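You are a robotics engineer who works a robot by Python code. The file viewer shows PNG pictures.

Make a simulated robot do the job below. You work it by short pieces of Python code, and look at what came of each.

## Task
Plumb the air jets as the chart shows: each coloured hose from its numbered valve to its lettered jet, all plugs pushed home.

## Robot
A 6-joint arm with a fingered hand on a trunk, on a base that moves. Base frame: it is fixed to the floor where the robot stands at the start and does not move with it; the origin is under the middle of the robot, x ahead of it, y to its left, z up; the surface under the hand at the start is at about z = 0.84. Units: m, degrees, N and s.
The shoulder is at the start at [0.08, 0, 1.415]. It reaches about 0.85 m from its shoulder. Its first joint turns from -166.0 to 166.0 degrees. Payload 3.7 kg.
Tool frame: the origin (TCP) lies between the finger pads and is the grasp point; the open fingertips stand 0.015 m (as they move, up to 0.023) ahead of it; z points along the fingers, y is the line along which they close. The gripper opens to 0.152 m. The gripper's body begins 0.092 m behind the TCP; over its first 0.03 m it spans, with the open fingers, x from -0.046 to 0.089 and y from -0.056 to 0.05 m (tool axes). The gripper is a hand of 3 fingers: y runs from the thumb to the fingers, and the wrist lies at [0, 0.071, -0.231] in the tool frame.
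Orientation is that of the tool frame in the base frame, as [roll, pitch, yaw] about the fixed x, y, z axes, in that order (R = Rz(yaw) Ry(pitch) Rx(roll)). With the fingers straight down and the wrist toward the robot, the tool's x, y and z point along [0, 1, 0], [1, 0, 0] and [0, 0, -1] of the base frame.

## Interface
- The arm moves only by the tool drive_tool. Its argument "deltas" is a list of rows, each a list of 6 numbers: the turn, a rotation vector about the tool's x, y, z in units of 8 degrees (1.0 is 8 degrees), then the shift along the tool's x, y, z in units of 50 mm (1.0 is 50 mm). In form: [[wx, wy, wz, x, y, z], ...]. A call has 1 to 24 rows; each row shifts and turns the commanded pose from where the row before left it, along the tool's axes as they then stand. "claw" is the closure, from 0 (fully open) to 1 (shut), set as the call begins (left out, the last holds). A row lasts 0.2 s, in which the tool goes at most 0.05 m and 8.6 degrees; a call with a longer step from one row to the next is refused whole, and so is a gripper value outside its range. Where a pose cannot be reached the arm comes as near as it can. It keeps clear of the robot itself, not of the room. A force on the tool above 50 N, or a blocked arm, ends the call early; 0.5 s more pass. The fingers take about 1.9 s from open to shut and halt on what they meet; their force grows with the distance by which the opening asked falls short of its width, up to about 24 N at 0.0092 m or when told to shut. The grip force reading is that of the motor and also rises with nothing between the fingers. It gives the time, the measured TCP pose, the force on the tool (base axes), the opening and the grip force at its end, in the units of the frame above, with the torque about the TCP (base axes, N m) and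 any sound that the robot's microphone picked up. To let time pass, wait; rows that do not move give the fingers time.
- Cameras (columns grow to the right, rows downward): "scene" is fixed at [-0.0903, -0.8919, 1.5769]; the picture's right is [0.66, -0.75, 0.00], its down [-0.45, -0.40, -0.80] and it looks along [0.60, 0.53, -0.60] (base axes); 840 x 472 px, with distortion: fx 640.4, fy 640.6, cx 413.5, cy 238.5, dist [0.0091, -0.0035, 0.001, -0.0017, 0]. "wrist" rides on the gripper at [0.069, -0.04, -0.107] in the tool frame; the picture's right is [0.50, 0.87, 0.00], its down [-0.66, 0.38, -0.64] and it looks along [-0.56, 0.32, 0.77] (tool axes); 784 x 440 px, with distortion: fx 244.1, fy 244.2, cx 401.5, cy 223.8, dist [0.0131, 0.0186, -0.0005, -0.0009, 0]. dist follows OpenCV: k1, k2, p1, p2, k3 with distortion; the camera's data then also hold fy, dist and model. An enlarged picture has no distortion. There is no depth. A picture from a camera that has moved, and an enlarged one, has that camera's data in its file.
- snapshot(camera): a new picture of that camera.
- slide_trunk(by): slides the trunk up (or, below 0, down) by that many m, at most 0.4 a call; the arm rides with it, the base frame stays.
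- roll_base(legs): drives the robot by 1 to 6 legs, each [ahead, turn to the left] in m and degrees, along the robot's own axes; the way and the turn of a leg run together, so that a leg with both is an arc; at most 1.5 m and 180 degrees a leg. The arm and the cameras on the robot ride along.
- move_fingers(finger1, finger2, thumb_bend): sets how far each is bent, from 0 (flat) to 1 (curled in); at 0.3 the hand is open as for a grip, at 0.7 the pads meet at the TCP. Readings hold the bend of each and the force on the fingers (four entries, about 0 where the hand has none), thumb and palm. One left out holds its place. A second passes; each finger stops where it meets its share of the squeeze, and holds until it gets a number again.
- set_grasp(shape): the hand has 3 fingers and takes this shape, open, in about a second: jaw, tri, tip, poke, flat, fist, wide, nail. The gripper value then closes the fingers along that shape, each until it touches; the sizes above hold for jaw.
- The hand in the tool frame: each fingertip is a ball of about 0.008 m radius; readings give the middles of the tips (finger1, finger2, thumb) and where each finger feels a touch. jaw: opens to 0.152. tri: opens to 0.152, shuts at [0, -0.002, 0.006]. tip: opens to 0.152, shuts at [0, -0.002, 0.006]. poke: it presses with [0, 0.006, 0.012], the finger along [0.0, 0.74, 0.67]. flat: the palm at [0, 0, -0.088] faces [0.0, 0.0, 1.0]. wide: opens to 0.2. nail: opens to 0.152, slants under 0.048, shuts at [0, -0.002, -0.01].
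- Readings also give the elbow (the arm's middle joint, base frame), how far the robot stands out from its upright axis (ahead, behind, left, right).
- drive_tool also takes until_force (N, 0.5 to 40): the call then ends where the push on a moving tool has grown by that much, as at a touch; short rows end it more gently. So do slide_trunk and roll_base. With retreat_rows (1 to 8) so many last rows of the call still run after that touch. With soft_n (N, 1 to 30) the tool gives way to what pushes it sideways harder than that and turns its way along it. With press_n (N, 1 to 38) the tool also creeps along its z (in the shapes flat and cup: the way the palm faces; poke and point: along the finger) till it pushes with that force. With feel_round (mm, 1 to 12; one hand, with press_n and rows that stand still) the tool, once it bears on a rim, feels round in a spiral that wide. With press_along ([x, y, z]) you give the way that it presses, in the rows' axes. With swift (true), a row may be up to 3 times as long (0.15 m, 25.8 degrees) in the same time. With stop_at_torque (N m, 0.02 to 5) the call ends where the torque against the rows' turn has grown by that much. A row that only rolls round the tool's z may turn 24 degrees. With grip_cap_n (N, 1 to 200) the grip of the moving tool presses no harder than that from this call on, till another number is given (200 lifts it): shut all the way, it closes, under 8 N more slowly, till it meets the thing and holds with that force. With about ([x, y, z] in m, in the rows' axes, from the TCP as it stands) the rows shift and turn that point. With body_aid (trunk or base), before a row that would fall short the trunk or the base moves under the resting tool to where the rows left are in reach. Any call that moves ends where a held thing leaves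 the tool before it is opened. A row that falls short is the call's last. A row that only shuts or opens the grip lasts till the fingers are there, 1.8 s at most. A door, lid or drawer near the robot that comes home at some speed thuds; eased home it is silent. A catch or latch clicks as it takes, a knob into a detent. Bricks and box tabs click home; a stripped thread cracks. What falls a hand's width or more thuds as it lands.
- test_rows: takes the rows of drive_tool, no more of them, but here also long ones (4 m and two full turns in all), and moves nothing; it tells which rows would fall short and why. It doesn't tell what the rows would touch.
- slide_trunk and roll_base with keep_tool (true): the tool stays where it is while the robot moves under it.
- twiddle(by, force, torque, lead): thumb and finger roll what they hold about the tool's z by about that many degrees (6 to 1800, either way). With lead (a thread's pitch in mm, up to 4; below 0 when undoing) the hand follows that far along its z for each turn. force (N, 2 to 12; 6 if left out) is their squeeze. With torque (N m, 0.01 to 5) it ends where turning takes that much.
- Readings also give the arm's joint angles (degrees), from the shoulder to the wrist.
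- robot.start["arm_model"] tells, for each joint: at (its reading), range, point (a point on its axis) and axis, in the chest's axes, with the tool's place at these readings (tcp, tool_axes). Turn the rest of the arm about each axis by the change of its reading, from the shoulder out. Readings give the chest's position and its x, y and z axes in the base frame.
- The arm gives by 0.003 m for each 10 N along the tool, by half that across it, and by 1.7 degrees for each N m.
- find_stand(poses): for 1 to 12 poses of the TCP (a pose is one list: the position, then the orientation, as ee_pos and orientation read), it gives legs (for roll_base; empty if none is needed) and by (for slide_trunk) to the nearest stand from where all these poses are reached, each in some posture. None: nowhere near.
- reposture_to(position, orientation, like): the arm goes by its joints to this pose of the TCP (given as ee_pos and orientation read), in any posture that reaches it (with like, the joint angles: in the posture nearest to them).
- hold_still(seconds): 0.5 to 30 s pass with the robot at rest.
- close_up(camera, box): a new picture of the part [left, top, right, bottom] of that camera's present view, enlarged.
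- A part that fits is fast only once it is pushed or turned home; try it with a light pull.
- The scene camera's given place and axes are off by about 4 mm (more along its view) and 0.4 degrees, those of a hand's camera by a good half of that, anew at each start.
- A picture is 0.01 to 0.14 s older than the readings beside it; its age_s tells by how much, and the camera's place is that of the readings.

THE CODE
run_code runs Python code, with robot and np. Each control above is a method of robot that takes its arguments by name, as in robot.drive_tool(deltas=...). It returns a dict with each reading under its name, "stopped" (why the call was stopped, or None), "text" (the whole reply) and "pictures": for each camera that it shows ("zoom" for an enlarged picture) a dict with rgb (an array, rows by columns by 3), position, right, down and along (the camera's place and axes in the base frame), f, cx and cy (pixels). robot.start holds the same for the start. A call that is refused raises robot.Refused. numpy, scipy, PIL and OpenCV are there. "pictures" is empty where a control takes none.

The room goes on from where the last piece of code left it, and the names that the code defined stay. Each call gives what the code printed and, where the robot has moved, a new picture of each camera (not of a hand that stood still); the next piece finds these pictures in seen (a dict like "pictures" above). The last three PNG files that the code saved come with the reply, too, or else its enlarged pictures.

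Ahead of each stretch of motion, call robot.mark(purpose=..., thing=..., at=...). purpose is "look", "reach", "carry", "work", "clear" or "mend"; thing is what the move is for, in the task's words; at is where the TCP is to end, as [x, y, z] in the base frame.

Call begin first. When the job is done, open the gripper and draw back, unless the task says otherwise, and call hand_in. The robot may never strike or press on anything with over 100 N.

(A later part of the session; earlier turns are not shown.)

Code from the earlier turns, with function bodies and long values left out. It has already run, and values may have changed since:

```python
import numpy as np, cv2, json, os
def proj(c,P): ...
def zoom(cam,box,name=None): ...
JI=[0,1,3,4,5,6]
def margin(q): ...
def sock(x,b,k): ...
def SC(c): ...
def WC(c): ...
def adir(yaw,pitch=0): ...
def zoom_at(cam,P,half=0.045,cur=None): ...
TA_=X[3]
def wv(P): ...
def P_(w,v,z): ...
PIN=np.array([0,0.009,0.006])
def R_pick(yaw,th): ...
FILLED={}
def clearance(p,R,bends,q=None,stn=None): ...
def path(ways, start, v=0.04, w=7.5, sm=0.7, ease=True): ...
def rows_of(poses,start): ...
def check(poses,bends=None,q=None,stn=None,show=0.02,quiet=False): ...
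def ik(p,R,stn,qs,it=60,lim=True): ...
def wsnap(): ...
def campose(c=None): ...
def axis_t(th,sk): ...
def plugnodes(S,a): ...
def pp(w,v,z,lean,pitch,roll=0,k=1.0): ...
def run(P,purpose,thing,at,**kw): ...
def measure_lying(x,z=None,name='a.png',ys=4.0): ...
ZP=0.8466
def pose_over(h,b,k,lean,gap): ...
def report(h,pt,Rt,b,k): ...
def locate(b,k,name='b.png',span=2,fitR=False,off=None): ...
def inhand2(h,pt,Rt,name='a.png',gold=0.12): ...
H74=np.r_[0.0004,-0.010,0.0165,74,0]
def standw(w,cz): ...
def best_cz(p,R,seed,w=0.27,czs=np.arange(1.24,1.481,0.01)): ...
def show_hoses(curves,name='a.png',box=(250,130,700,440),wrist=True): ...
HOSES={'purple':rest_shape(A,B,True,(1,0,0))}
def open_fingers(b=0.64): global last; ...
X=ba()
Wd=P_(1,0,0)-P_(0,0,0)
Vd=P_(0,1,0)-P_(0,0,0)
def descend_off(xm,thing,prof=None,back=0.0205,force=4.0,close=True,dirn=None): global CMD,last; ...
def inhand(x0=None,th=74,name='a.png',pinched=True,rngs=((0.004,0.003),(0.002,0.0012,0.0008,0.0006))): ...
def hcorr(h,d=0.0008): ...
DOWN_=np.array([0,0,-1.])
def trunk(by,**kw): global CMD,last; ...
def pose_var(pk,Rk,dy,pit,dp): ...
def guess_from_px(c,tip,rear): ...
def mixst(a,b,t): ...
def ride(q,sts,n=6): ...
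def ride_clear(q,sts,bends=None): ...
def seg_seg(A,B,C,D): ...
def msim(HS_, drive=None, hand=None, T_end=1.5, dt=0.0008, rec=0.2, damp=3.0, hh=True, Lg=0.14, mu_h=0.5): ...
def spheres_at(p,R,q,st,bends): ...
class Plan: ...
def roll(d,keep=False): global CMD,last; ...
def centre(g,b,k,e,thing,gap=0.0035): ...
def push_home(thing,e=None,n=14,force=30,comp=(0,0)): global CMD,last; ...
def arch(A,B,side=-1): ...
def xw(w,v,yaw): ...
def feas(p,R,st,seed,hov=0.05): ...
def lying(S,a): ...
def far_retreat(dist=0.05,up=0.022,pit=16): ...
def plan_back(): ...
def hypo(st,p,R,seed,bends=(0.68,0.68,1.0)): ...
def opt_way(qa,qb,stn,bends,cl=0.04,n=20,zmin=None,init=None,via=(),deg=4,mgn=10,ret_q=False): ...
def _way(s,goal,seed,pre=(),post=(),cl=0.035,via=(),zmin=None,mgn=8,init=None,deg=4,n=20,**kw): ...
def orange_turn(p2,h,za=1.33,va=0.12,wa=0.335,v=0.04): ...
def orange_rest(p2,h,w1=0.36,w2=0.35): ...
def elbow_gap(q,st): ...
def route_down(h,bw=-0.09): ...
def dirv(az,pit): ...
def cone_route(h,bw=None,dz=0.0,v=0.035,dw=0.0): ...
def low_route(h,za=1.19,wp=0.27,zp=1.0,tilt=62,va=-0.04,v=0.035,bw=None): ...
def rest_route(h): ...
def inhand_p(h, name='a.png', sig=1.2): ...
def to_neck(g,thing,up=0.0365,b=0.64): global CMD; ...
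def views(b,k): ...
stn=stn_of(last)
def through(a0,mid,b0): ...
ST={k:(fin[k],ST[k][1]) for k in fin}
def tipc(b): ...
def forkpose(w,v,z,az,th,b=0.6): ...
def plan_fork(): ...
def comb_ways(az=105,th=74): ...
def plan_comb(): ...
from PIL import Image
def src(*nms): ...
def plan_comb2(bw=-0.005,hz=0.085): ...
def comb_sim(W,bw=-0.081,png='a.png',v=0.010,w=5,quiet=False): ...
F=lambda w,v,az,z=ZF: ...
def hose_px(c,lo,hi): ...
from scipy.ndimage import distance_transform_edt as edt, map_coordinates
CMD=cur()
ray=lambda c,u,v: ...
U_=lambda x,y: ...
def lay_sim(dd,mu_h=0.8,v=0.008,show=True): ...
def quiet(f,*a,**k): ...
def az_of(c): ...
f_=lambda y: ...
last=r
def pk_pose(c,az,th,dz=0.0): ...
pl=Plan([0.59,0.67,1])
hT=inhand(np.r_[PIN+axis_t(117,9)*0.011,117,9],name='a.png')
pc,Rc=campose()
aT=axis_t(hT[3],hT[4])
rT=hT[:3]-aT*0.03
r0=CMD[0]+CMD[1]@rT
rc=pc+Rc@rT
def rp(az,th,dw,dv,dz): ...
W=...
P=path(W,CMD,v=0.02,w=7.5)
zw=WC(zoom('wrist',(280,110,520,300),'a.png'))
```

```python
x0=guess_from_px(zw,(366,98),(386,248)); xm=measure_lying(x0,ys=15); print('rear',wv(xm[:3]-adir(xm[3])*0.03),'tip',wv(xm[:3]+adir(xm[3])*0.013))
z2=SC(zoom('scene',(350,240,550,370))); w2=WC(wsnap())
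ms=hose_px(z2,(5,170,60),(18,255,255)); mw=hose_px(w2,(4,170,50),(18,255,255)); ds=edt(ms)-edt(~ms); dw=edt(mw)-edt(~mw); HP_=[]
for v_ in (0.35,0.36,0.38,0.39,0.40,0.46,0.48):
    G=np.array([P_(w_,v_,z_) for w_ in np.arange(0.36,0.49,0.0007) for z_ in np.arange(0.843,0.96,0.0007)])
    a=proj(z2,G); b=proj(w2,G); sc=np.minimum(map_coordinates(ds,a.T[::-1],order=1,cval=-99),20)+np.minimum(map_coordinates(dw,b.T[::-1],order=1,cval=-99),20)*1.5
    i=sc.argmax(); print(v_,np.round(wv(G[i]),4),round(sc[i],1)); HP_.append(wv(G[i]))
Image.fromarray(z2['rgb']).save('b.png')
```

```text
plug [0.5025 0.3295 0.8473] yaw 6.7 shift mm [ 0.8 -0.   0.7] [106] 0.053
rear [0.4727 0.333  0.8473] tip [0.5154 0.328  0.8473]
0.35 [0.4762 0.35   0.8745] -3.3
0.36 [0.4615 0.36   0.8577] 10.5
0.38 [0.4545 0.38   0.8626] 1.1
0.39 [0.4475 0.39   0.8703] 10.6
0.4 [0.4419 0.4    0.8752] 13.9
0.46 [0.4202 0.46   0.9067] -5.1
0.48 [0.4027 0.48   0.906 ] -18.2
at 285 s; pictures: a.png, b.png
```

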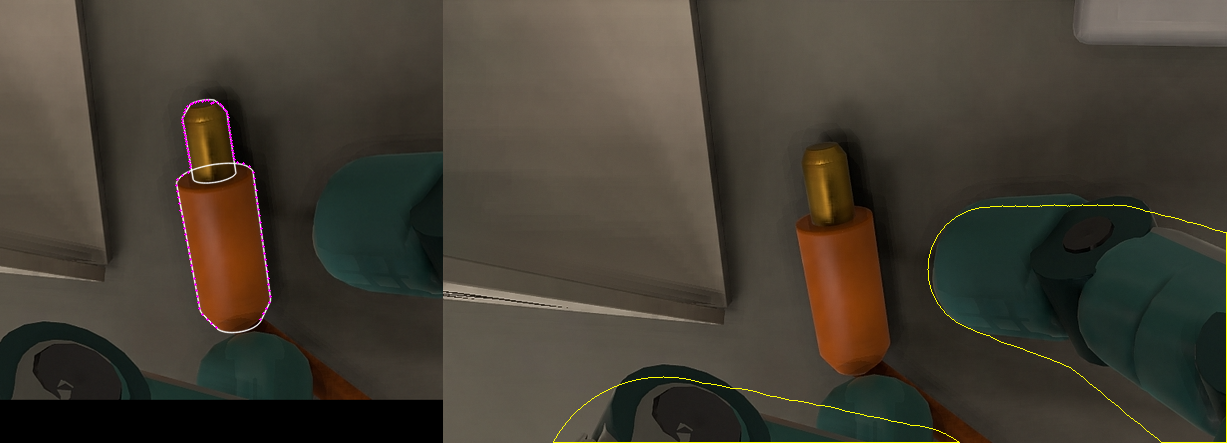

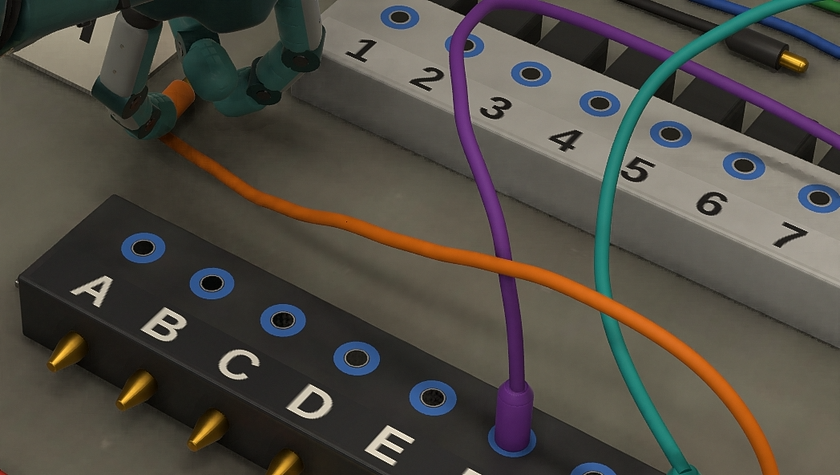

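```python
Sx=wv(xm[:3]); Sx[2]=ZP; ax=wv(adir(xm[3]))
mid=np.array([[0.381,0.682,0.948],[0.381,0.625,0.972],[0.385,0.56,0.958],[0.402,0.485,0.918],HP_[4],HP_[1]])
Q0=through(plugnodes(wv(sock(X,0,8)),DOWN_),mid,plugnodes(Sx,ax)[::-1]); HOSES['orange']=Q0; ST['orange']=(Q0,(1,0))
c1=xm[:3]-adir(xm[3])*0.0195; c1[2]=ZP+0.002
for az in (0,7,12): print(az,end=' '); check([pk_pose(c1,az,74)],bends=[.645,.645,1],show=0.02)
c0=CMD[0]+CMD[1]@PIN; print(wv(c0))
W=[pk_pose(0.5*(c0+c1)*[1,1,0]+[0,0,c0[2]+0.006],35,74),pk_pose(c1,7,74,0.022)]
P=path(W,CMD,v=0.025,w=8); check(P,show=0.02)
```

```text
len 0.444
0 rows 1 ikerr 0.0000 margin -35 (0, [-12, 15, 64, -23, -25, 207]) max dq 116 end [-12, 15, 64, -23, -25, 207] {'table': (0.0013, 'f1.tip', 0), 'chart': (0.0047, 'f2.tip', 0), 'chartfoot': (0.0042, 'f2.tip', 0), 'h_orange': (-0.0056, 'f1.1', 0)}
7 rows 1 ikerr 0.0000 margin -13 (0, [-10, 15, 65, -5, -23, 185]) max dq 95 end [-10, 15, 65, -5, -23, 185] {'table': (0.0013, 'f1.tip', 0), 'chart': (0.0067, 'f2.tip', 0), 'chartfoot': (0.0048, 'f2.tip', 0), 'h_orange': (-0.0017, 'f1.1', 0)}
12 rows 1 ikerr 0.0000 margin 3 (0, [-8, 15, 65, 9, -24, 169]) max dq 78 end [-8, 15, 65, 9, -24, 169] {'table': (0.0013, 'f1.tip', 0), 'chart': (0.0075, 'f2.tip', 0), 'chartfoot': (0.0055, 'f2.tip', 0), 'h_orange': (0.0012, 'f1.1', 0)}
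[0.4872 0.3497 0.8621]
rows 8 ikerr 0.0000 margin -13 (7, [-10, 13, 71, -4, -29, 185]) max dq 18 end [-10, 13, 71, -4, -29, 185] {'table': (0.0157, 'f1.tip', 0), 'chart': (0.0138, 'f2.tip', 7), 'h_orange': (0.0014, 'f2.tip', 0)}
at 285 s; pictures: none, as the robot has not moved
```

```python
W=[pk_pose(0.5*(c0+c1)*[1,1,0]+[0,0,c0[2]+0.006],38,74),pk_pose(c1,16,74,0.021)]
P=path(W,CMD,v=0.025,w=7); check(P,show=0.02); check([pk_pose(c1,16,74)],bends=[.645,.645,1],show=0.02)
run(P,'reach','orange hose, loose plug',pk_pose(c1,16,74)[0]); xm=measure_lying(xm)
```

```text
rows 8 ikerr 0.0000 margin 12 (7, [-7, 14, 71, 17, -30, 160]) max dq 12 end [-7, 14, 71, 17, -30, 160] {'table': (0.0156, 'f1.tip', 0), 'chart': (0.0156, 'f2.tip', 7), 'h_orange': (0.0013, 'f2.tip', 0)}
rows 1 ikerr 0.0000 margin 16 (0, [-7, 15, 64, 20, -25, 156]) max dq 66 end [-7, 15, 64, 20, -25, 156] {'table': (0.0013, 'f1.tip', 0), 'chart': (0.0082, 'f2.tip', 0), 'chartfoot': (0.0062, 'f2.tip', 0), 'h_orange': (0.0035, 'f1.1', 0)}
  err mm [ 0.5 -0.9 -0.7] deg [0.06 0.13 0.  ]
stopped: None | time_s 286.9 | ee_pos [0.5216, -0.2787, 0.8771] | force [0.2, 0.3, -0.3] | wrist_torque [-0.01, -0.01, 0.03] | bend [0.64, 0.64, 1.0] | finger forces [0.0, 0.0, 0.0, 0.0, 0.0, 0.1] | joint angles [-7.0, 14.0, 0.0, 69.8, 16.8, -29.4, 159.9] | chest position [-0.044, -0.4116, 1.4637]
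   extra: {"joints allow a turn about the tool's z of": [0.0, -130.0]}
plug [0.5028 0.33   0.8478] yaw 6.8 shift mm [ 0.3 -0.4  0.5] [94] 0.065
at 287 s; pictures: scene, wrist, a.png
```

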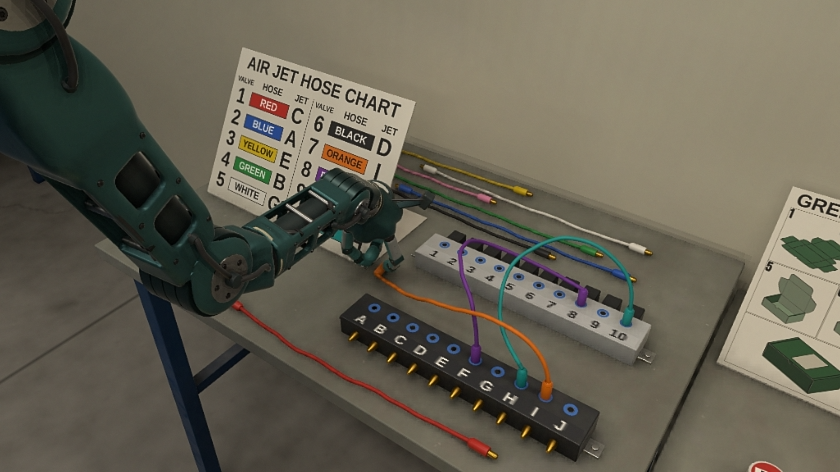

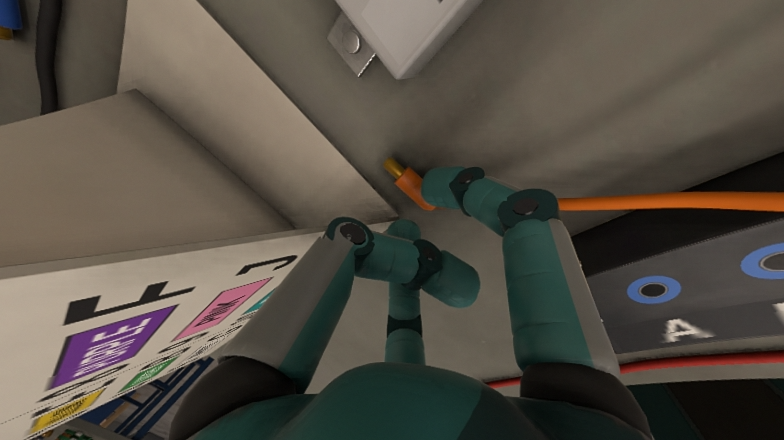

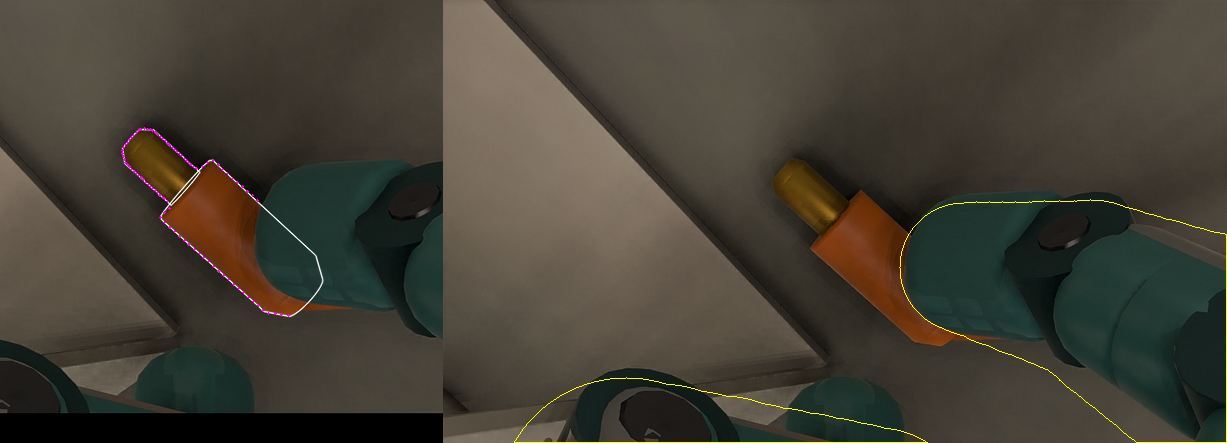

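```python
descend_off(xm,'orange hose, loose plug',back=0.018)
h=inhand(np.r_[H74[:3],74,5])
```

```text
delta mm [  1.7   0.1 -19. ]
  err mm [ 0.8 -0.4  3.5] deg [-0.04  0.09  0.1 ]
stopped: stopped in row 10: the force on the tool changed by as much as was asked; the commanded pose now lies on the row's line, as far along as the tool got | time_s 289.6 | ee_pos [0.5236, -0.2782, 0.8581] | force [-0.2, 0.3, 2.6] | wrist_torque [-0.06, -0.02, -0.03] | bend [0.64, 0.64, 1.0] | finger forces [2.3, 0.4, 0.0, 0.0, 0.0, 0.0] | joint angles [-6.9, 15.5, 0.0, 63.6, 19.9, -24.9, 156.3] | chest position [-0.0443, -0.4117, 1.4637]
   extra: {'touch': [[0.0133, 0.0133, 0.0159], [-0.0144, 0.0132, 0.0156], None], "joints allow a turn about the tool's z of": [0.0, -100.0], 'stopped in row 10': "the force on the tool changed by as much as was asked; the commanded pose now lies on the row's line, as far along as the tool got"}
  above pick height mm 1.2 lateral [ 0.8 -0.8]
stopped: None | time_s 290.8 | ee_pos [0.5231, -0.2775, 0.8582] | force [-0.4, -0.4, 0.3] | bend [0.68, 0.68, 1.0] | finger forces [5.5, 5.5, 0.1, 0.1, 0.0, 0.0] | fingertips [[0.0119, 0.0071, 0.0043], [-0.012, 0.0072, 0.0033], [-0.0001, 0.0277, -0.0415]]
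   extra: {'mean force': [0.06, 0.11, 0.25], 'touch': [[0.006, 0.0072, 0.0075], [-0.0062, 0.0082, 0.0069], None]}
stopped: None | time_s 291.8 | ee_pos [0.5232, -0.2775, 0.8583] | force [0.6, 0.5, -0.3] | bend [0.69, 0.69, 1.0] | finger forces [8.9, 10.1, 0.0, 0.1, 0.0, 0.1] | fingertips [[0.0105, 0.0056, 0.0034], [-0.0113, 0.0057, 0.0034], [-0.0001, 0.0277, -0.0415]]
   extra: {'mean force': [-0.03, 0.03, 0.06], 'touch': [[0.0057, 0.0069, 0.0069], [-0.0061, 0.0081, 0.007], None]}
in hand: shoulder [ 0.0009 -0.0089  0.0134] theta 73.1 skew 0.9 pinch back 0.0193 x 0.0006 out 0.0019 [92] med 0.078 tipmid -0.0004
at 292 s; pictures: scene, wrist, a.png
```

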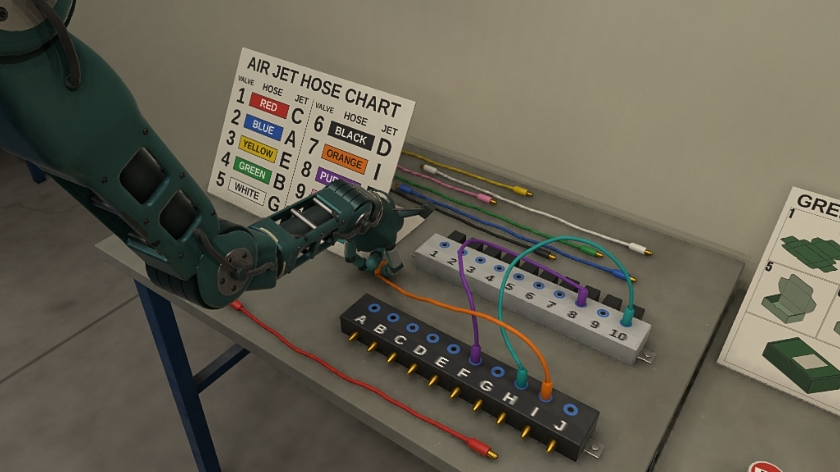

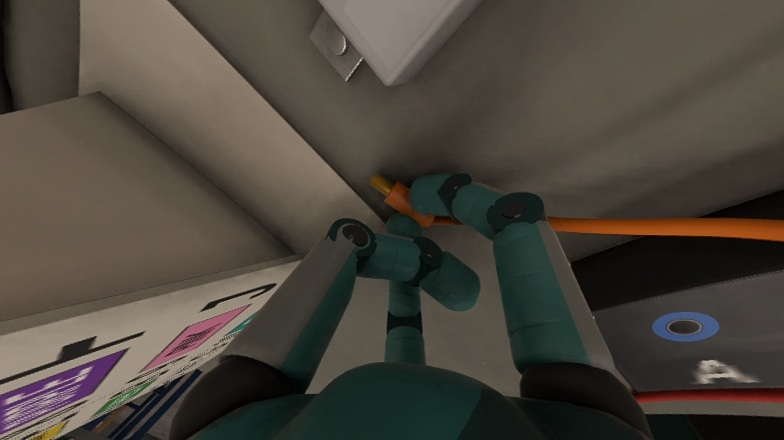

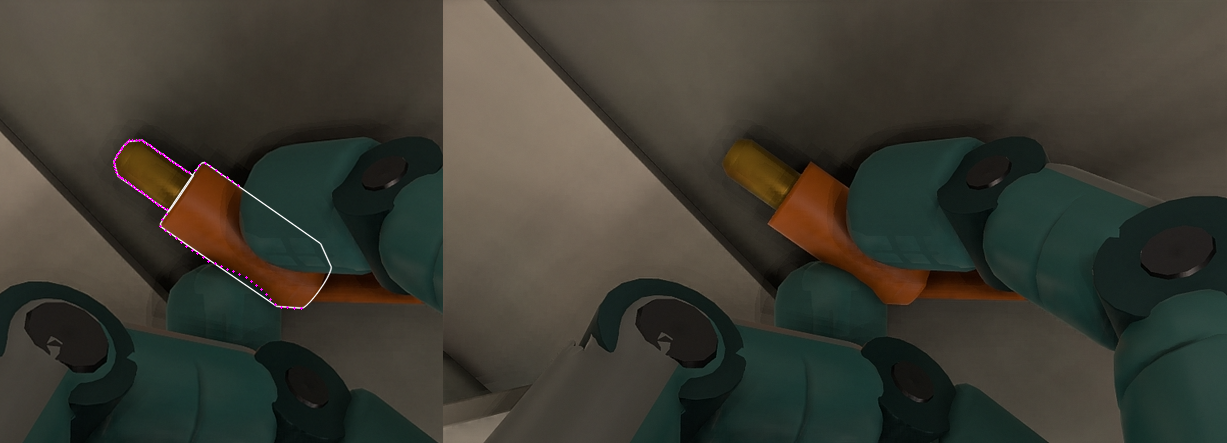

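```python
ho=h.copy(); SV=np.array([21,37,0,38,-23,-101,140.])
print(stn, FILLED)
for lean in (0,5,10,15,20,25):
    ph,Rh=pose_over(ho,1,6,lean,0.011); pe,Re=pose_over(ho,1,6,lean,-0.006); o=[]
    for bw in (0.245,0.26):
        m,cz,q=best_cz(pe,Re,SV,w=bw); o.append((round(m),None if cz is None else round(cz,2),None if q is None else np.round(q[JI]).astype(int).tolist()))
    print(lean,o,{k:(round(float(v[0]),4),v[1]) for k,v in clearance(pe,Re,[.68,.68,1]).items() if v[0]<0.012})
```

```text
(-0.0443, -0.4127, np.float64(5.071491250718677), 1.464) {(0, 5): 'purple', (1, 9): 'teal', (0, 7): 'teal', (1, 7): 'purple', (0, 8): 'orange'}
0 [(7, np.float64(1.34), [24, 44, 33, -13, -108, 154]), (9, np.float64(1.36), [24, 42, 35, -13, -106, 154])] {'coils': (0.0028, 'f3.0'), 'plug8': (0.0045, 'f1.1'), 'h_purple': (-0.0061, 'f2.tip')}
5 [(9, np.float64(1.36), [22, 44, 29, -15, -103, 152]), (10, np.float64(1.37), [22, 40, 36, -15, -105, 151])] {'coils': (0.0026, 'f3.0'), 'plug8': (0.0069, 'f1.1'), 'h_purple': (-0.007, 'f2.tip')}
10 [(11, np.float64(1.37), [20, 42, 31, -16, -102, 149]), (11, np.float64(1.39), [21, 40, 31, -16, -100, 149])] {'coils': (0.0021, 'f3.0'), 'plug8': (0.009, 'f1.tip'), 'h_purple': (-0.0091, 'f2.1')}
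15 [(13, np.float64(1.38), [18, 40, 34, -18, -102, 146]), (13, np.float64(1.4), [19, 38, 33, -18, -99, 147])] {'coils': (0.0014, 'f3.0'), 'plug8': (0.0111, 'f1.tip'), 'h_purple': (-0.0113, 'f2.1')}
20 [(14, np.float64(1.39), [16, 37, 37, -19, -101, 143]), (16, np.float64(1.41), [17, 35, 36, -19, -98, 144])] {'coils': (0.0005, 'f3.0'), 'h_purple': (-0.0128, 'f2.1')}
25 [(15, np.float64(1.4), [15, 34, 39, -21, -100, 140]), (18, np.float64(1.42), [15, 33, 38, -21, -97, 141])] {'coils': (-0.0004, 'f3.0'), 'h_purple': (-0.0123, 'f2.1')}
at 292 s; pictures: none, as the robot has not moved
```

```python
def plan_o7(lean=12,cz=1.39,mid=(0.33,0.50,1.06,25,25),bw=0.255):
    pl=Plan([.69,.69,1]); p,R=CMD; up=pose_var(p,R,4,0,np.array([0,0,0.035])+Vd*0.008-Wd*0.008)
    pl.way(pp(*mid),[10,10,0,90,20,-70,150],pre=[up+(0.6,)],cl=0.03,v=0.045,w=8).roll(bw).trunk(cz)
    ph,Rh=pose_over(ho,1,6,lean,0.010); out=adir(TA_+np.radians(lean))
    pl.way((ph+out*0.04+[0,0,0.006],Rh),SV,post=[(ph+out*0.022+[0,0,0.001],Rh,0.5),(ph,Rh,0.35)],zmin=0.918,cl=0.02)
    return pl
HOSES.pop('orange',None)
pl=plan_o7(); pl.show(ho,3); print(pl.ok)
fin=pl.sim(ST,'orange',1,ho)
```

```text
rows 10 ikerr 0.0000 margin 5 (9, [18, 15, 120, 22, -110, 149]) max dq 11 end [18, 15, 120, 22, -110, 149] {'table': (0.0193, 'f1.tip', 0), 'chart': (0.0192, 'f2.tip', 0), 'chartfoot': (0.0237, 'f2.tip', 0)}
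ride {} 
ride {} 
Traceback (most recent call last):
  File "code207", line 8, in <module>
    pl=plan_o7(); pl.show(ho,3); print(pl.ok)
  File "code207", line 5, in plan_o7
    pl.way((ph+out*0.04+[0,0,0.006],Rh),SV,post=[(ph+out*0.022+[0,0,0.001],Rh,0.5),(ph,Rh,0.35)],zmin=0.918,cl=0.02)
    ~~~~~~^^^^^^^^^^^^^^^^^^^^^^^^^^^^^^^^^^^^^^^^^^^^^^^^^^^^^^^^^^^^^^^^^^^^^^^^^^^^^^^^^^^^^^^^^^^^^^^^^^^^^^^^^^
  File "code123", line 35, in _way
    qb,e=ik(goal[0],goal[1],s.st,seed,lim=False); assert e<1e-3 and margin(qb)>0,(np.round(qb),e); qa=s.q
                                                         ^^^^^^^^^^^^^^^^^^^^^^^
AssertionError: (array([ 17.,  61.,   0.,  14., -15., -84., 155.]), np.float64(0.144353756650002))
at 292 s; pictures: none, as the robot has not moved
```

```python
for lean in (10,15,20):
  for cz in (1.35,1.37,1.39):
    st=standw(0.26,cz); ph,Rh=pose_over(ho,1,6,lean,0.010); out=adir(TA_+np.radians(lean)); o=[]
    for pq in (pose_var(ph,Rh,0,10,out*0.04+[0,0,0.012]),pose_var(ph,Rh,0,-10,out*0.04+[0,0,0.012]),(ph+out*0.035+[0,0,0.006],Rh),(ph,Rh),(ph+[0,0,-0.016],Rh),(ph+[0,0,-0.025],Rh)):
        q,e=ik(pq[0],pq[1],st,SV,lim=False); o.append((round(margin(q)),round(q[3])) if e<1e-3 else None)
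    print(lean,cz,o)
```

```text
10 1.35 [None, (-2, 61), (3, 40), (-2, 55), (2, 50), (4, 47)]
10 1.37 [None, (2, 56), (11, 29), (3, 49), (8, 42), (11, 38)]
10 1.39 [None, (7, 51), None, (9, 40), (15, 31), (20, 22)]
15 1.35 [None, (-3, 65), (1, 47), (-3, 59), (1, 55), (3, 52)]
15 1.37 [None, (1, 61), (7, 39), (2, 54), (6, 48), (9, 44)]
15 1.39 [None, (5, 56), (15, 27), (7, 46), (12, 39), (16, 34)]
20 1.35 [(8, 23), (-4, 69), (-1, 53), (-4, 64), (0, 59), (2, 57)]
20 1.37 [None, (0, 65), (4, 47), (1, 58), (5, 53), (7, 50)]
20 1.39 [None, (4, 60), (10, 38), (6, 52), (10, 46), (13, 42)]
at 292 s; pictures: none, as the robot has not moved
```

```python
def plan_o7(lean=15,cz=1.393,mid=(0.33,0.50,1.05,25,18),bw=0.258):
    pl=Plan([.69,.69,1]); p,R=CMD; up=pose_var(p,R,4,0,np.array([0,0,0.035])+Vd*0.008-Wd*0.008)
    pl.way(pp(*mid),[10,10,0,90,20,-70,150],pre=[up+(0.6,)],cl=0.03,v=0.045,w=8).roll(bw).trunk(cz)
    ph,Rh=pose_over(ho,1,6,lean,0.010); out=adir(TA_+np.radians(lean))
    pl.way(pose_var(ph,Rh,0,-4,out*0.038+[0,0,0.007]),SV,post=[(ph+out*0.02+[0,0,0.001],Rh,0.5),(ph,Rh,0.35)],zmin=0.918,cl=0.02,mgn=5)
    return pl
pl=plan_o7(); pl.show(ho,3); print(pl.ok)
fin=pl.sim(ST,'orange',1,ho)
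```

```text
rows 10 ikerr 0.0000 margin 11 (9, [21, 10, 123, 28, -104, 147]) max dq 10 end [21, 10, 123, 28, -104, 147] {'table': (0.0192, 'f1.tip', 0), 'chart': (0.0192, 'f2.tip', 0), 'chartfoot': (0.0236, 'f2.tip', 0)}
ride {} 
ride {} 
rows 13 ikerr 0.0000 margin 6 (4, [17, 24, 89, 6, -109, 145]) max dq 10 end [19, 35, 44, -18, -106, 144] {'coils': (0.0161, 'f3.0', 12), 'plug8': (0.0175, 'f1.tip', 12), 'h_purple': (-0.0047, 'f2.tip', 12)}
0.0 [0.504 0.327 0.848] [ 0.96 -0.26 -0.02] 196 [ -7  15  64  20 -25 156]
0.6 [0.479 0.356 0.901] [ 0.94 -0.34 -0.06] 202 [ -1  10  84  23 -46 151]
1.2 [0.419 0.425 0.968] [ 0.91 -0.37 -0.2 ] 209 [  9   8 105  24 -75 149]
1.8 [0.358 0.483 1.03 ] [ 0.87 -0.39 -0.3 ] 15 [ 19  10 121  27 -99 147]
2.7 [0.35  0.493 1.042] [ 0.86 -0.39 -0.32] 25 [  21   10  123   28 -104  147]
3.3 [0.395 0.494 1.042] [ 0.86 -0.39 -0.32] 25 [  21   10  123   28 -104  147]
3.9 [0.473 0.495 1.042] [ 0.86 -0.39 -0.32] 25 [  21   10  123   28 -104  147]
4.4 [0.563 0.496 1.042] [ 0.86 -0.39 -0.32] 25 [  21   10  123   28 -104  147]
5.0 [0.642 0.498 1.042] [ 0.86 -0.39 -0.32] 25 [  21   10  123   28 -104  147]
5.6 [0.687 0.498 1.042] [ 0.86 -0.39 -0.32] 25 [  21   10  123   28 -104  147]
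6.4 [0.69  0.498 1.038] [ 0.86 -0.39 -0.32] 25 [  21   10  123   28 -104  147]
6.9 [0.69  0.498 0.999] [ 0.86 -0.39 -0.32] 25 [  21   10  123   28 -104  147]
7.5 [0.69  0.498 0.971] [ 0.86 -0.39 -0.32] 25 [  21   10  123   28 -104  147]
8.3 [0.687 0.518 0.951] [ 0.8  -0.34 -0.49] 18 [  20   15  113   21 -107  146]
8.9 [0.672 0.556 0.916] [ 0.59 -0.23 -0.77] 16 [  17   24   89    6 -109  145]
9.5 [0.645 0.592 0.903] [ 0.29 -0.11 -0.95] 15 [  17   33   61   -7 -107  145]
10.1 [0.602 0.618 0.903] [ 0.02 -0.01 -1.  ] 15 [  18   39   37  -17 -103  146]
11.0 [0.581 0.624 0.9  ] [ 0. -0. -1.] 15 [  19   35   44  -18 -106  144]
True
  touches: {'purple/orange': (0.0, 12.5), 'orange/f1.1': (0.1, 0.7), 'orange/f1.0': (0.6, 0.8)} T 11.0
at 292 s; pictures: a.png
```

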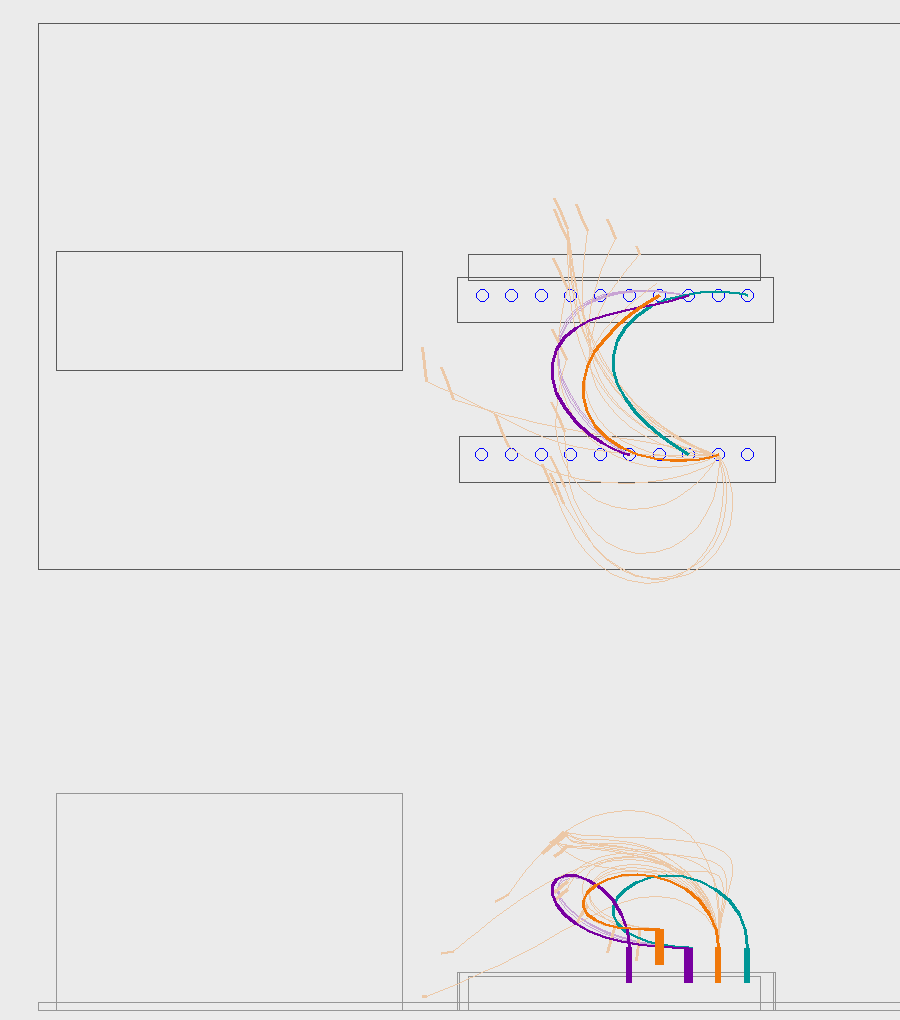

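```python
ph,Rh=pose_over(ho,1,6,15,0.010)
run(pl.steps[0][1],'carry','orange hose plug to valve 7',ph)
d=pl.steps[1][1]; print(d); roll(d*0.972)
```

```text
err mm [-2.3 -1.7 -1.1] deg [-0.02 -0.36 -0.49]
stopped: None | time_s 294.3 | ee_pos [0.3852, -0.4604, 1.0546] | force [-0.2, 0.4, -0.4] | wrist_torque [0.02, 0.03, -0.01] | bend [0.69, 0.69, 1.0] | finger forces [8.5, 9.6, 0.0, 0.0, 0.1, 0.1] | joint angles [21.7, 9.7, 0.0, 123.3, 27.6, -103.0, 146.5] | chest position [-0.0438, -0.4116, 1.4637]
   extra: {'touch': [[0.0058, 0.0069, 0.0058], [-0.0058, 0.0077, 0.0065], None], "joints allow a turn about the tool's z of": [30.0, -20.0]}
0.34385457501330374
stopped: None | time_s 297.2 | ee_pos [0.7313, -0.4266, 1.0543] | force [0.1, 0.4, 0.2] | finger forces [8.6, 9.6, 0.0, 0.0, 0.0, 0.0] | robot x, y, heading [0.3007, -0.3797, 5.4] | chest position [0.3018, -0.381, 1.4645]
   extra: {'touch': [[0.0065, 0.0075, 0.0071], [-0.0062, 0.0078, 0.0068], None]}
  base w,v [0.2611 0.41  ] heading 5.5
at 297 s; pictures: scene, wrist
```

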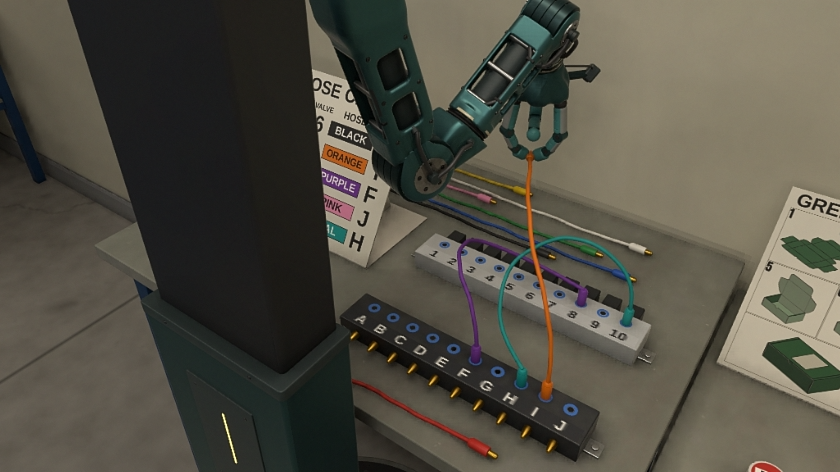

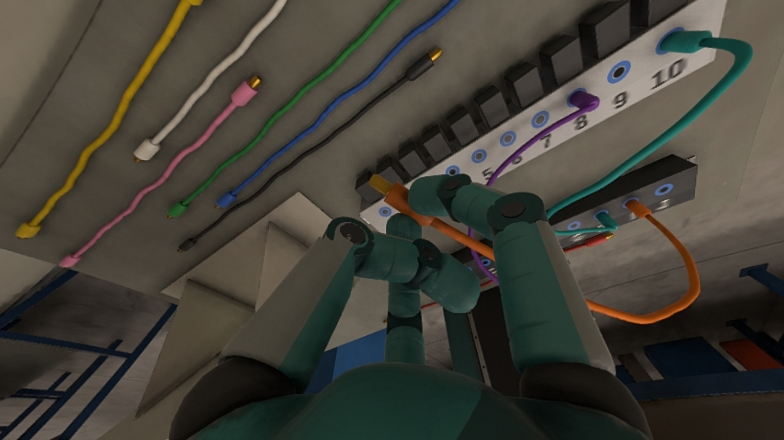

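```python
FARVIEW=WC(wsnap())
pl=Plan([.69,.69,1]); pl.trunk(1.394); lean=15
ph,Rh=pose_over(ho,1,6,lean,0.010); out=adir(TA_+np.radians(lean))
pl.way(pose_var(ph,Rh,0,-4,out*0.038+[0,0,0.007]),SV,post=[(ph+out*0.02+[0,0,0.001],Rh,0.5),(ph,Rh,0.35)],zmin=0.918,cl=0.02,mgn=5); assert pl.ok
trunk(pl.steps[0][1])
pl=Plan([.69,.69,1]); pl.way(pose_var(ph,Rh,0,-4,out*0.038+[0,0,0.007]),SV,post=[(ph+out*0.02+[0,0,0.001],Rh,0.5),(ph,Rh,0.35)],zmin=0.918,cl=0.02,mgn=5); assert pl.ok
run(pl.steps[0][1],'carry','orange hose plug to valve 7',ph)
h1=inhand_p(ho); pt,Rt=locate(1,6); e=report(hcorr(h1),pt,Rt,1,6)
```

```text
ride {} 
rows 13 ikerr 0.0000 margin 6 (4, [18, 23, 90, 6, -109, 144]) max dq 10 end [19, 34, 45, -18, -107, 144] {'coils': (0.0161, 'f3.0', 12), 'plug8': (0.0175, 'f1.tip', 12), 'h_purple': (-0.0047, 'f2.tip', 12)}
stopped: None | time_s 298.7 | ee_pos [0.7313, -0.4274, 0.9842] | force [0.4, 0.3, 0.1] | joint angles [21.7, 9.8, 0.0, 123.3, 27.6, -103.1, 146.6] | chest position [0.3012, -0.3813, 1.3937]
   extra: {'touch': [[0.0057, 0.0074, 0.007], [-0.0062, 0.0079, 0.0072], None]}
rows 13 ikerr 0.0000 margin 6 (4, [18, 23, 90, 6, -109, 144]) max dq 10 end [19, 34, 45, -18, -107, 144] {'coils': (0.0161, 'f3.0', 12), 'plug8': (0.0175, 'f1.tip', 12), 'h_purple': (-0.0047, 'f2.tip', 12)}
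  err mm [-2.8 -1.2 -1.6] deg [-0.1  -0.43 -0.16]
stopped: None | time_s 301.7 | ee_pos [0.6485, -0.558, 0.9114] | force [0.7, 0.3, -0.4] | wrist_torque [-0.03, -0.01, 0.01] | bend [0.69, 0.69, 1.0] | finger forces [9.0, 10.2, 0.1, 0.1, 0.1, 0.0] | joint angles [19.6, 33.6, 0.0, 45.8, -18.5, -106.6, 143.6] | chest position [0.3008, -0.3813, 1.3938]
   extra: {'touch': [[0.0059, 0.0071, 0.0072], [-0.007, 0.0081, 0.0066], None], "joints allow a turn about the tool's z of": [30.0, -20.0]}
in hand: shoulder [ 0.0008 -0.0096  0.0134] theta 73.8 skew -0.1 back 0.0200 out 0.0019 [92] med 0.183
locate: n [0, 27, 40, 40] med px 0.07 tool - reading mm (w,v,z) [-1.2 -1.7  1. ] deg [0.18 0.42 0.18] dR -0.00008
pin tip - socket (w,v,z) mm [-3.  -1.1  8.8] tilt (w,v) deg [ 0.5 -1.2]
at 302 s; pictures: scene, wrist, a.png, b.png
```

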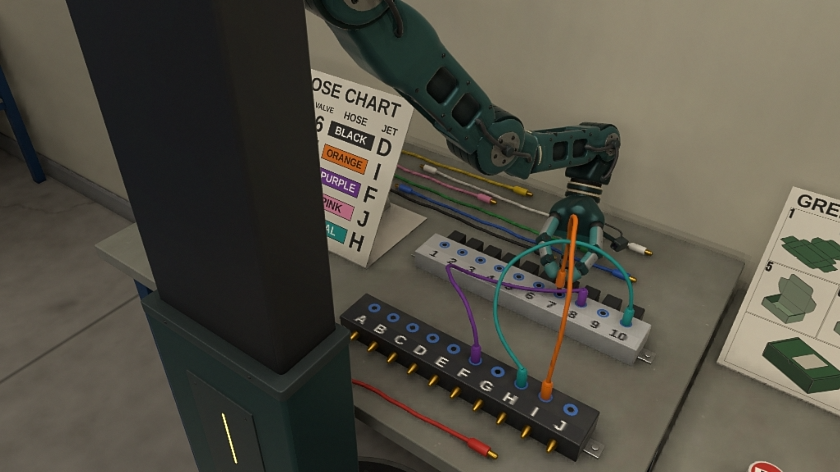

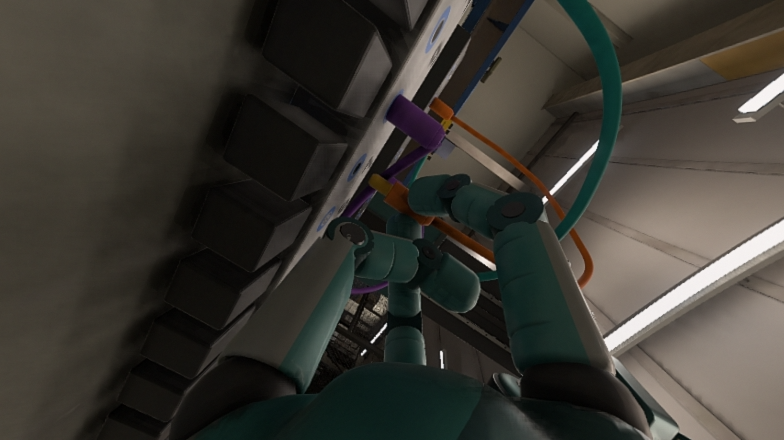

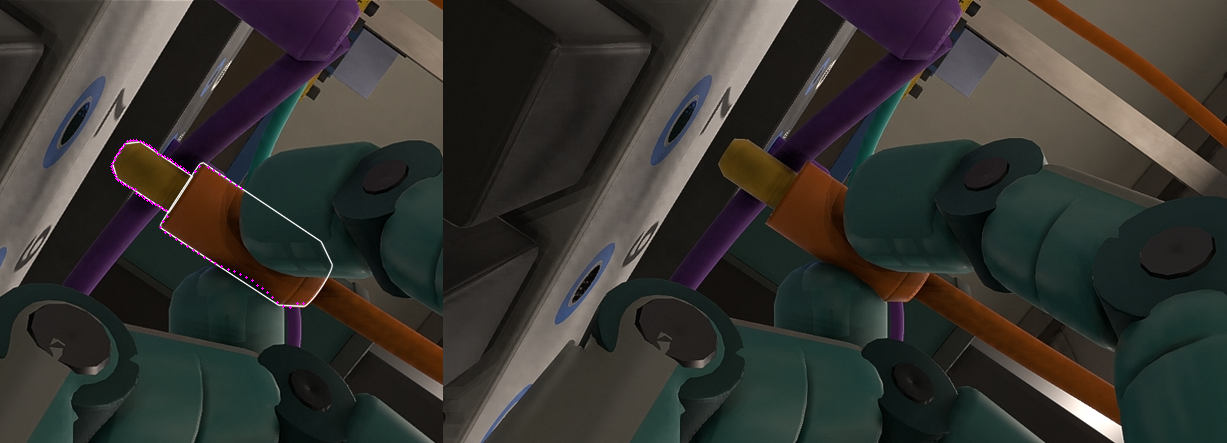

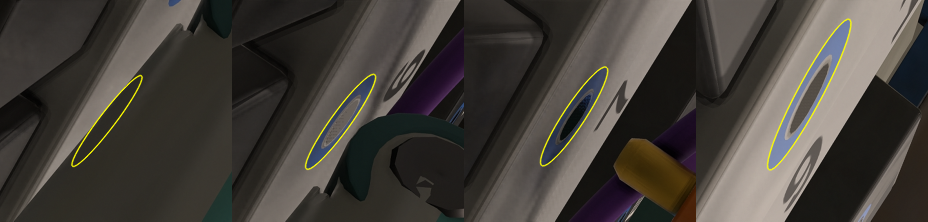

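```python
h2=inhand2(h1,pt,Rt); e=report(h2,pt,Rt,1,6)
zs=zoom_at('scene',sock(X,1,6)+[0,0,0.02],0.05); Image.fromarray(zs['rgb']).save('b.png')
zw=zoom_at('wrist',sock(X,1,6)+[0,0,0.015],0.05)
mp_=lambda c:hose_px(c,(125,90,20),(160,255,255))
ms=mp_(zs); mw=mp_(zw); ds=edt(ms)-edt(~ms); dw=edt(mw)-edt(~mw)
for v_ in (0.65,0.64,0.63,0.62,0.61,0.60,0.59):
    G=np.array([P_(w_,v_,z_) for w_ in np.arange(0.54,0.60,0.0005) for z_ in np.arange(0.878,0.93,0.0005)])
    a=proj(zs,G); b=proj(zw,G); sc=np.minimum(map_coordinates(ds,a.T[::-1],order=1,cval=-99),20)+np.minimum(map_coordinates(dw,b.T[::-1],order=1,cval=-99),20)
    i=sc.argmax(); print(v_,np.round(wv(G[i]),4),round(sc[i],1))
```

```text
two views: shoulder [ 0.001  -0.0097  0.0128] theta 76.1 skew 1.3 x 0.0006 [92, 41] med 0.118
pin tip - socket (w,v,z) mm [-2.6 -1.   8.9] tilt (w,v) deg [ 3.1 -0.4]
0.65 [0.5765 0.65   0.9025] 25.1
0.64 [0.5685 0.64   0.898 ] 7.5
0.63 [0.571  0.63   0.8945] 21.6
0.62 [0.558 0.62  0.899] 7.3
0.61 [0.567 0.61  0.888] 24.2
0.6 [0.564 0.6   0.886] 24.5
0.59 [0.561 0.59  0.884] 23.8
at 302 s; pictures: a.png, b.png
```

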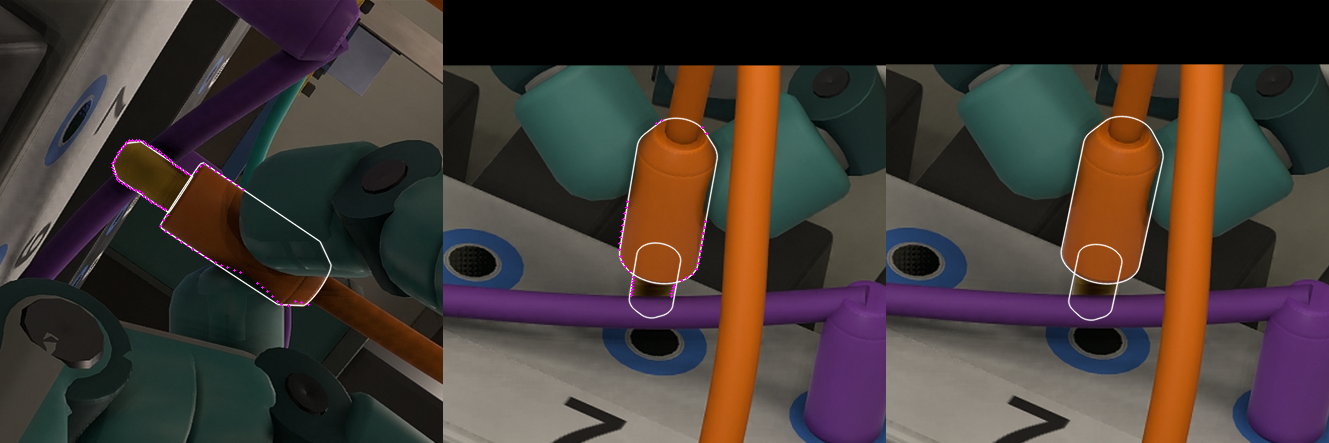

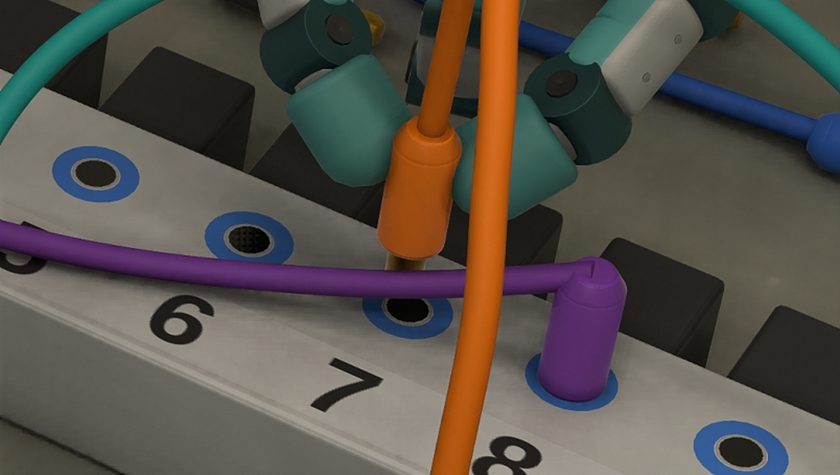

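```python
g=0.5*(hcorr(h1)+h2); e=report(g,pt,Rt,1,6)
e,pt,Rt=centre(g,1,6,e,'orange hose plug into valve 7')
zs=zoom_at('scene',sock(X,1,6)+[0,0,0.02],0.05); zw=zoom_at('wrist',sock(X,1,6)+[0,0,0.015],0.05)
ms=mp_(zs); mw=mp_(zw); ds=edt(ms)-edt(~ms); dw=edt(mw)-edt(~mw)
for v_ in (0.65,0.64,0.63,0.62,0.61,0.60,0.59):
    G=np.array([P_(w_,v_,z_) for w_ in np.arange(0.54,0.60,0.0005) for z_ in np.arange(0.878,0.93,0.0005)])
    a=proj(zs,G); b=proj(zw,G); sc=np.minimum(map_coordinates(ds,a.T[::-1],order=1,cval=-99),20)+np.minimum(map_coordinates(dw,b.T[::-1],order=1,cval=-99),20)
    i=sc.argmax(); print(v_,np.round(wv(G[i]),4),round(sc[i],1))
Image.fromarray(np.hstack([zs['rgb'][:443],zw['rgb']])).save('a.png')
```

```text
pin tip - socket (w,v,z) mm [-2.8 -1.   8.8] tilt (w,v) deg [ 1.8 -0.8]
  err mm [-0.1 -1.1 -0.8] deg [ 0.22  0.12 -0.15]
stopped: None | time_s 303.2 | ee_pos [0.6541, -0.5586, 0.9068] | force [0.4, 0.3, 0.6] | wrist_torque [0.02, -0.01, -0.01] | bend [0.69, 0.69, 1.0] | finger forces [8.9, 10.2, 0.1, 0.0, 0.0, 0.1] | joint angles [19.5, 36.1, 0.0, 39.8, -18.0, -103.7, 144.6] | chest position [0.3011, -0.3813, 1.3938]
   extra: {'touch': [[0.0059, 0.0073, 0.0065], [-0.0057, 0.0085, 0.007], None], "joints allow a turn about the tool's z of": [30.0, -20.0]}
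locate: n [0, 16, 40, 40] med px 0.09 tool - reading mm (w,v,z) [-2.6 -2.9  0.7] deg [-0.08 -0.14  0.09] dR -0.00010
pin tip - socket (w,v,z) mm [ 1.3 -1.1  3.9] tilt (w,v) deg [ 1.8 -0.9]
0.65 [0.5805 0.65   0.9   ] 26.8
0.64 [0.586 0.64  0.895] 9.3
0.63 [0.574  0.63   0.8935] 17.8
0.62 [0.58   0.62   0.8845] 6.1
0.61 [0.573  0.61   0.8855] 25.1
0.6 [0.5705 0.6    0.8835] 24.5
0.59 [0.566 0.59  0.883] 17.6
at 303 s; pictures: scene, wrist, b.png, a.png
```

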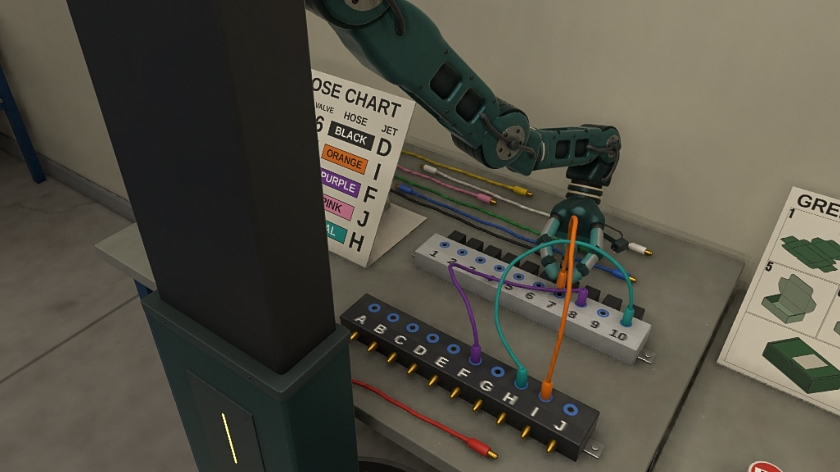

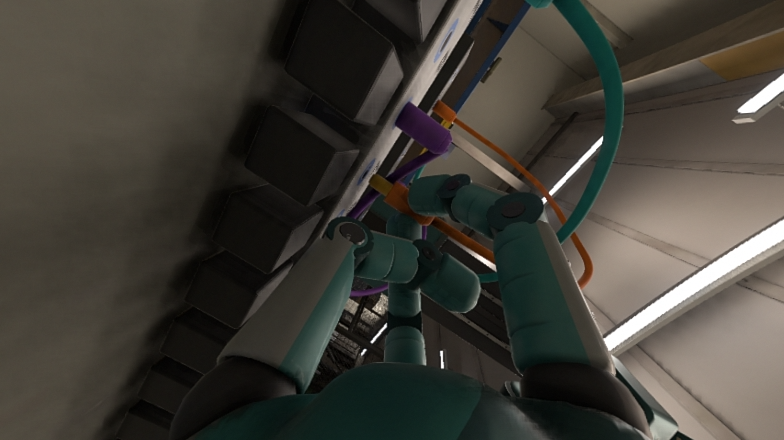

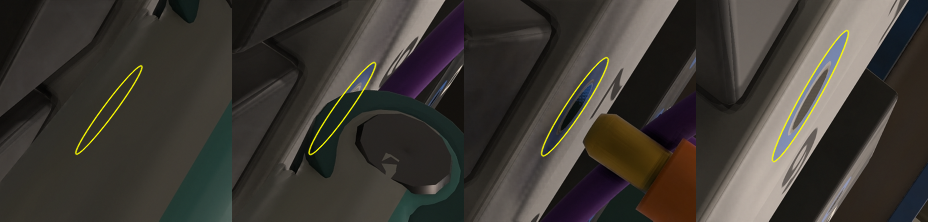

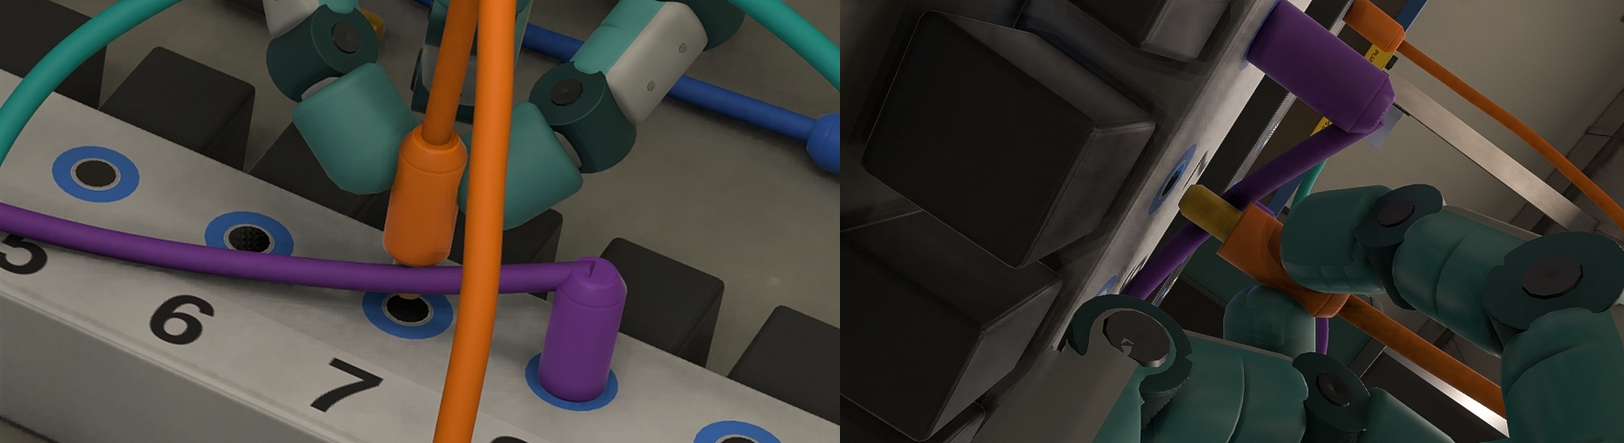

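```python
a0=plugnodes(wv(sock(X,0,5)),DOWN_); b0=plugnodes(wv(sock(X,1,7)),DOWN_)[::-1]
mid=np.array([[0.386,0.575,0.945],[0.42,0.525,0.962],[0.475,0.495,0.935],[0.525,0.52,0.895],[0.56,0.58,0.882],[0.573,0.625,0.889]])
Qp=through(a0,mid,b0)
fin,rec=msim({'purple':(Qp,(1,1))},T_end=2.0)
print(np.round(fin['purple'][-12:],3))
show_hoses([(Qp,(0,255,255)),(fin['purple'],(255,255,0))],name='b.png',box=(400,200,660,400))
print(wv(np.array(last['elbow'])) if 'elbow' in last else last.keys())
```

```text
len 0.408
  touches: {} T 0.0 
[[0.531 0.504 0.979]
 [0.548 0.512 0.968]
 [0.562 0.524 0.956]
 [0.573 0.539 0.945]
 [0.581 0.557 0.936]
 [0.585 0.577 0.927]
 [0.586 0.597 0.921]
 [0.586 0.618 0.915]
 [0.584 0.64  0.911]
 [0.581 0.661 0.907]
 [0.581 0.661 0.885]
 [0.581 0.661 0.864]]
[0.5551 0.4895 1.1379]
at 303 s; pictures: b.png
```

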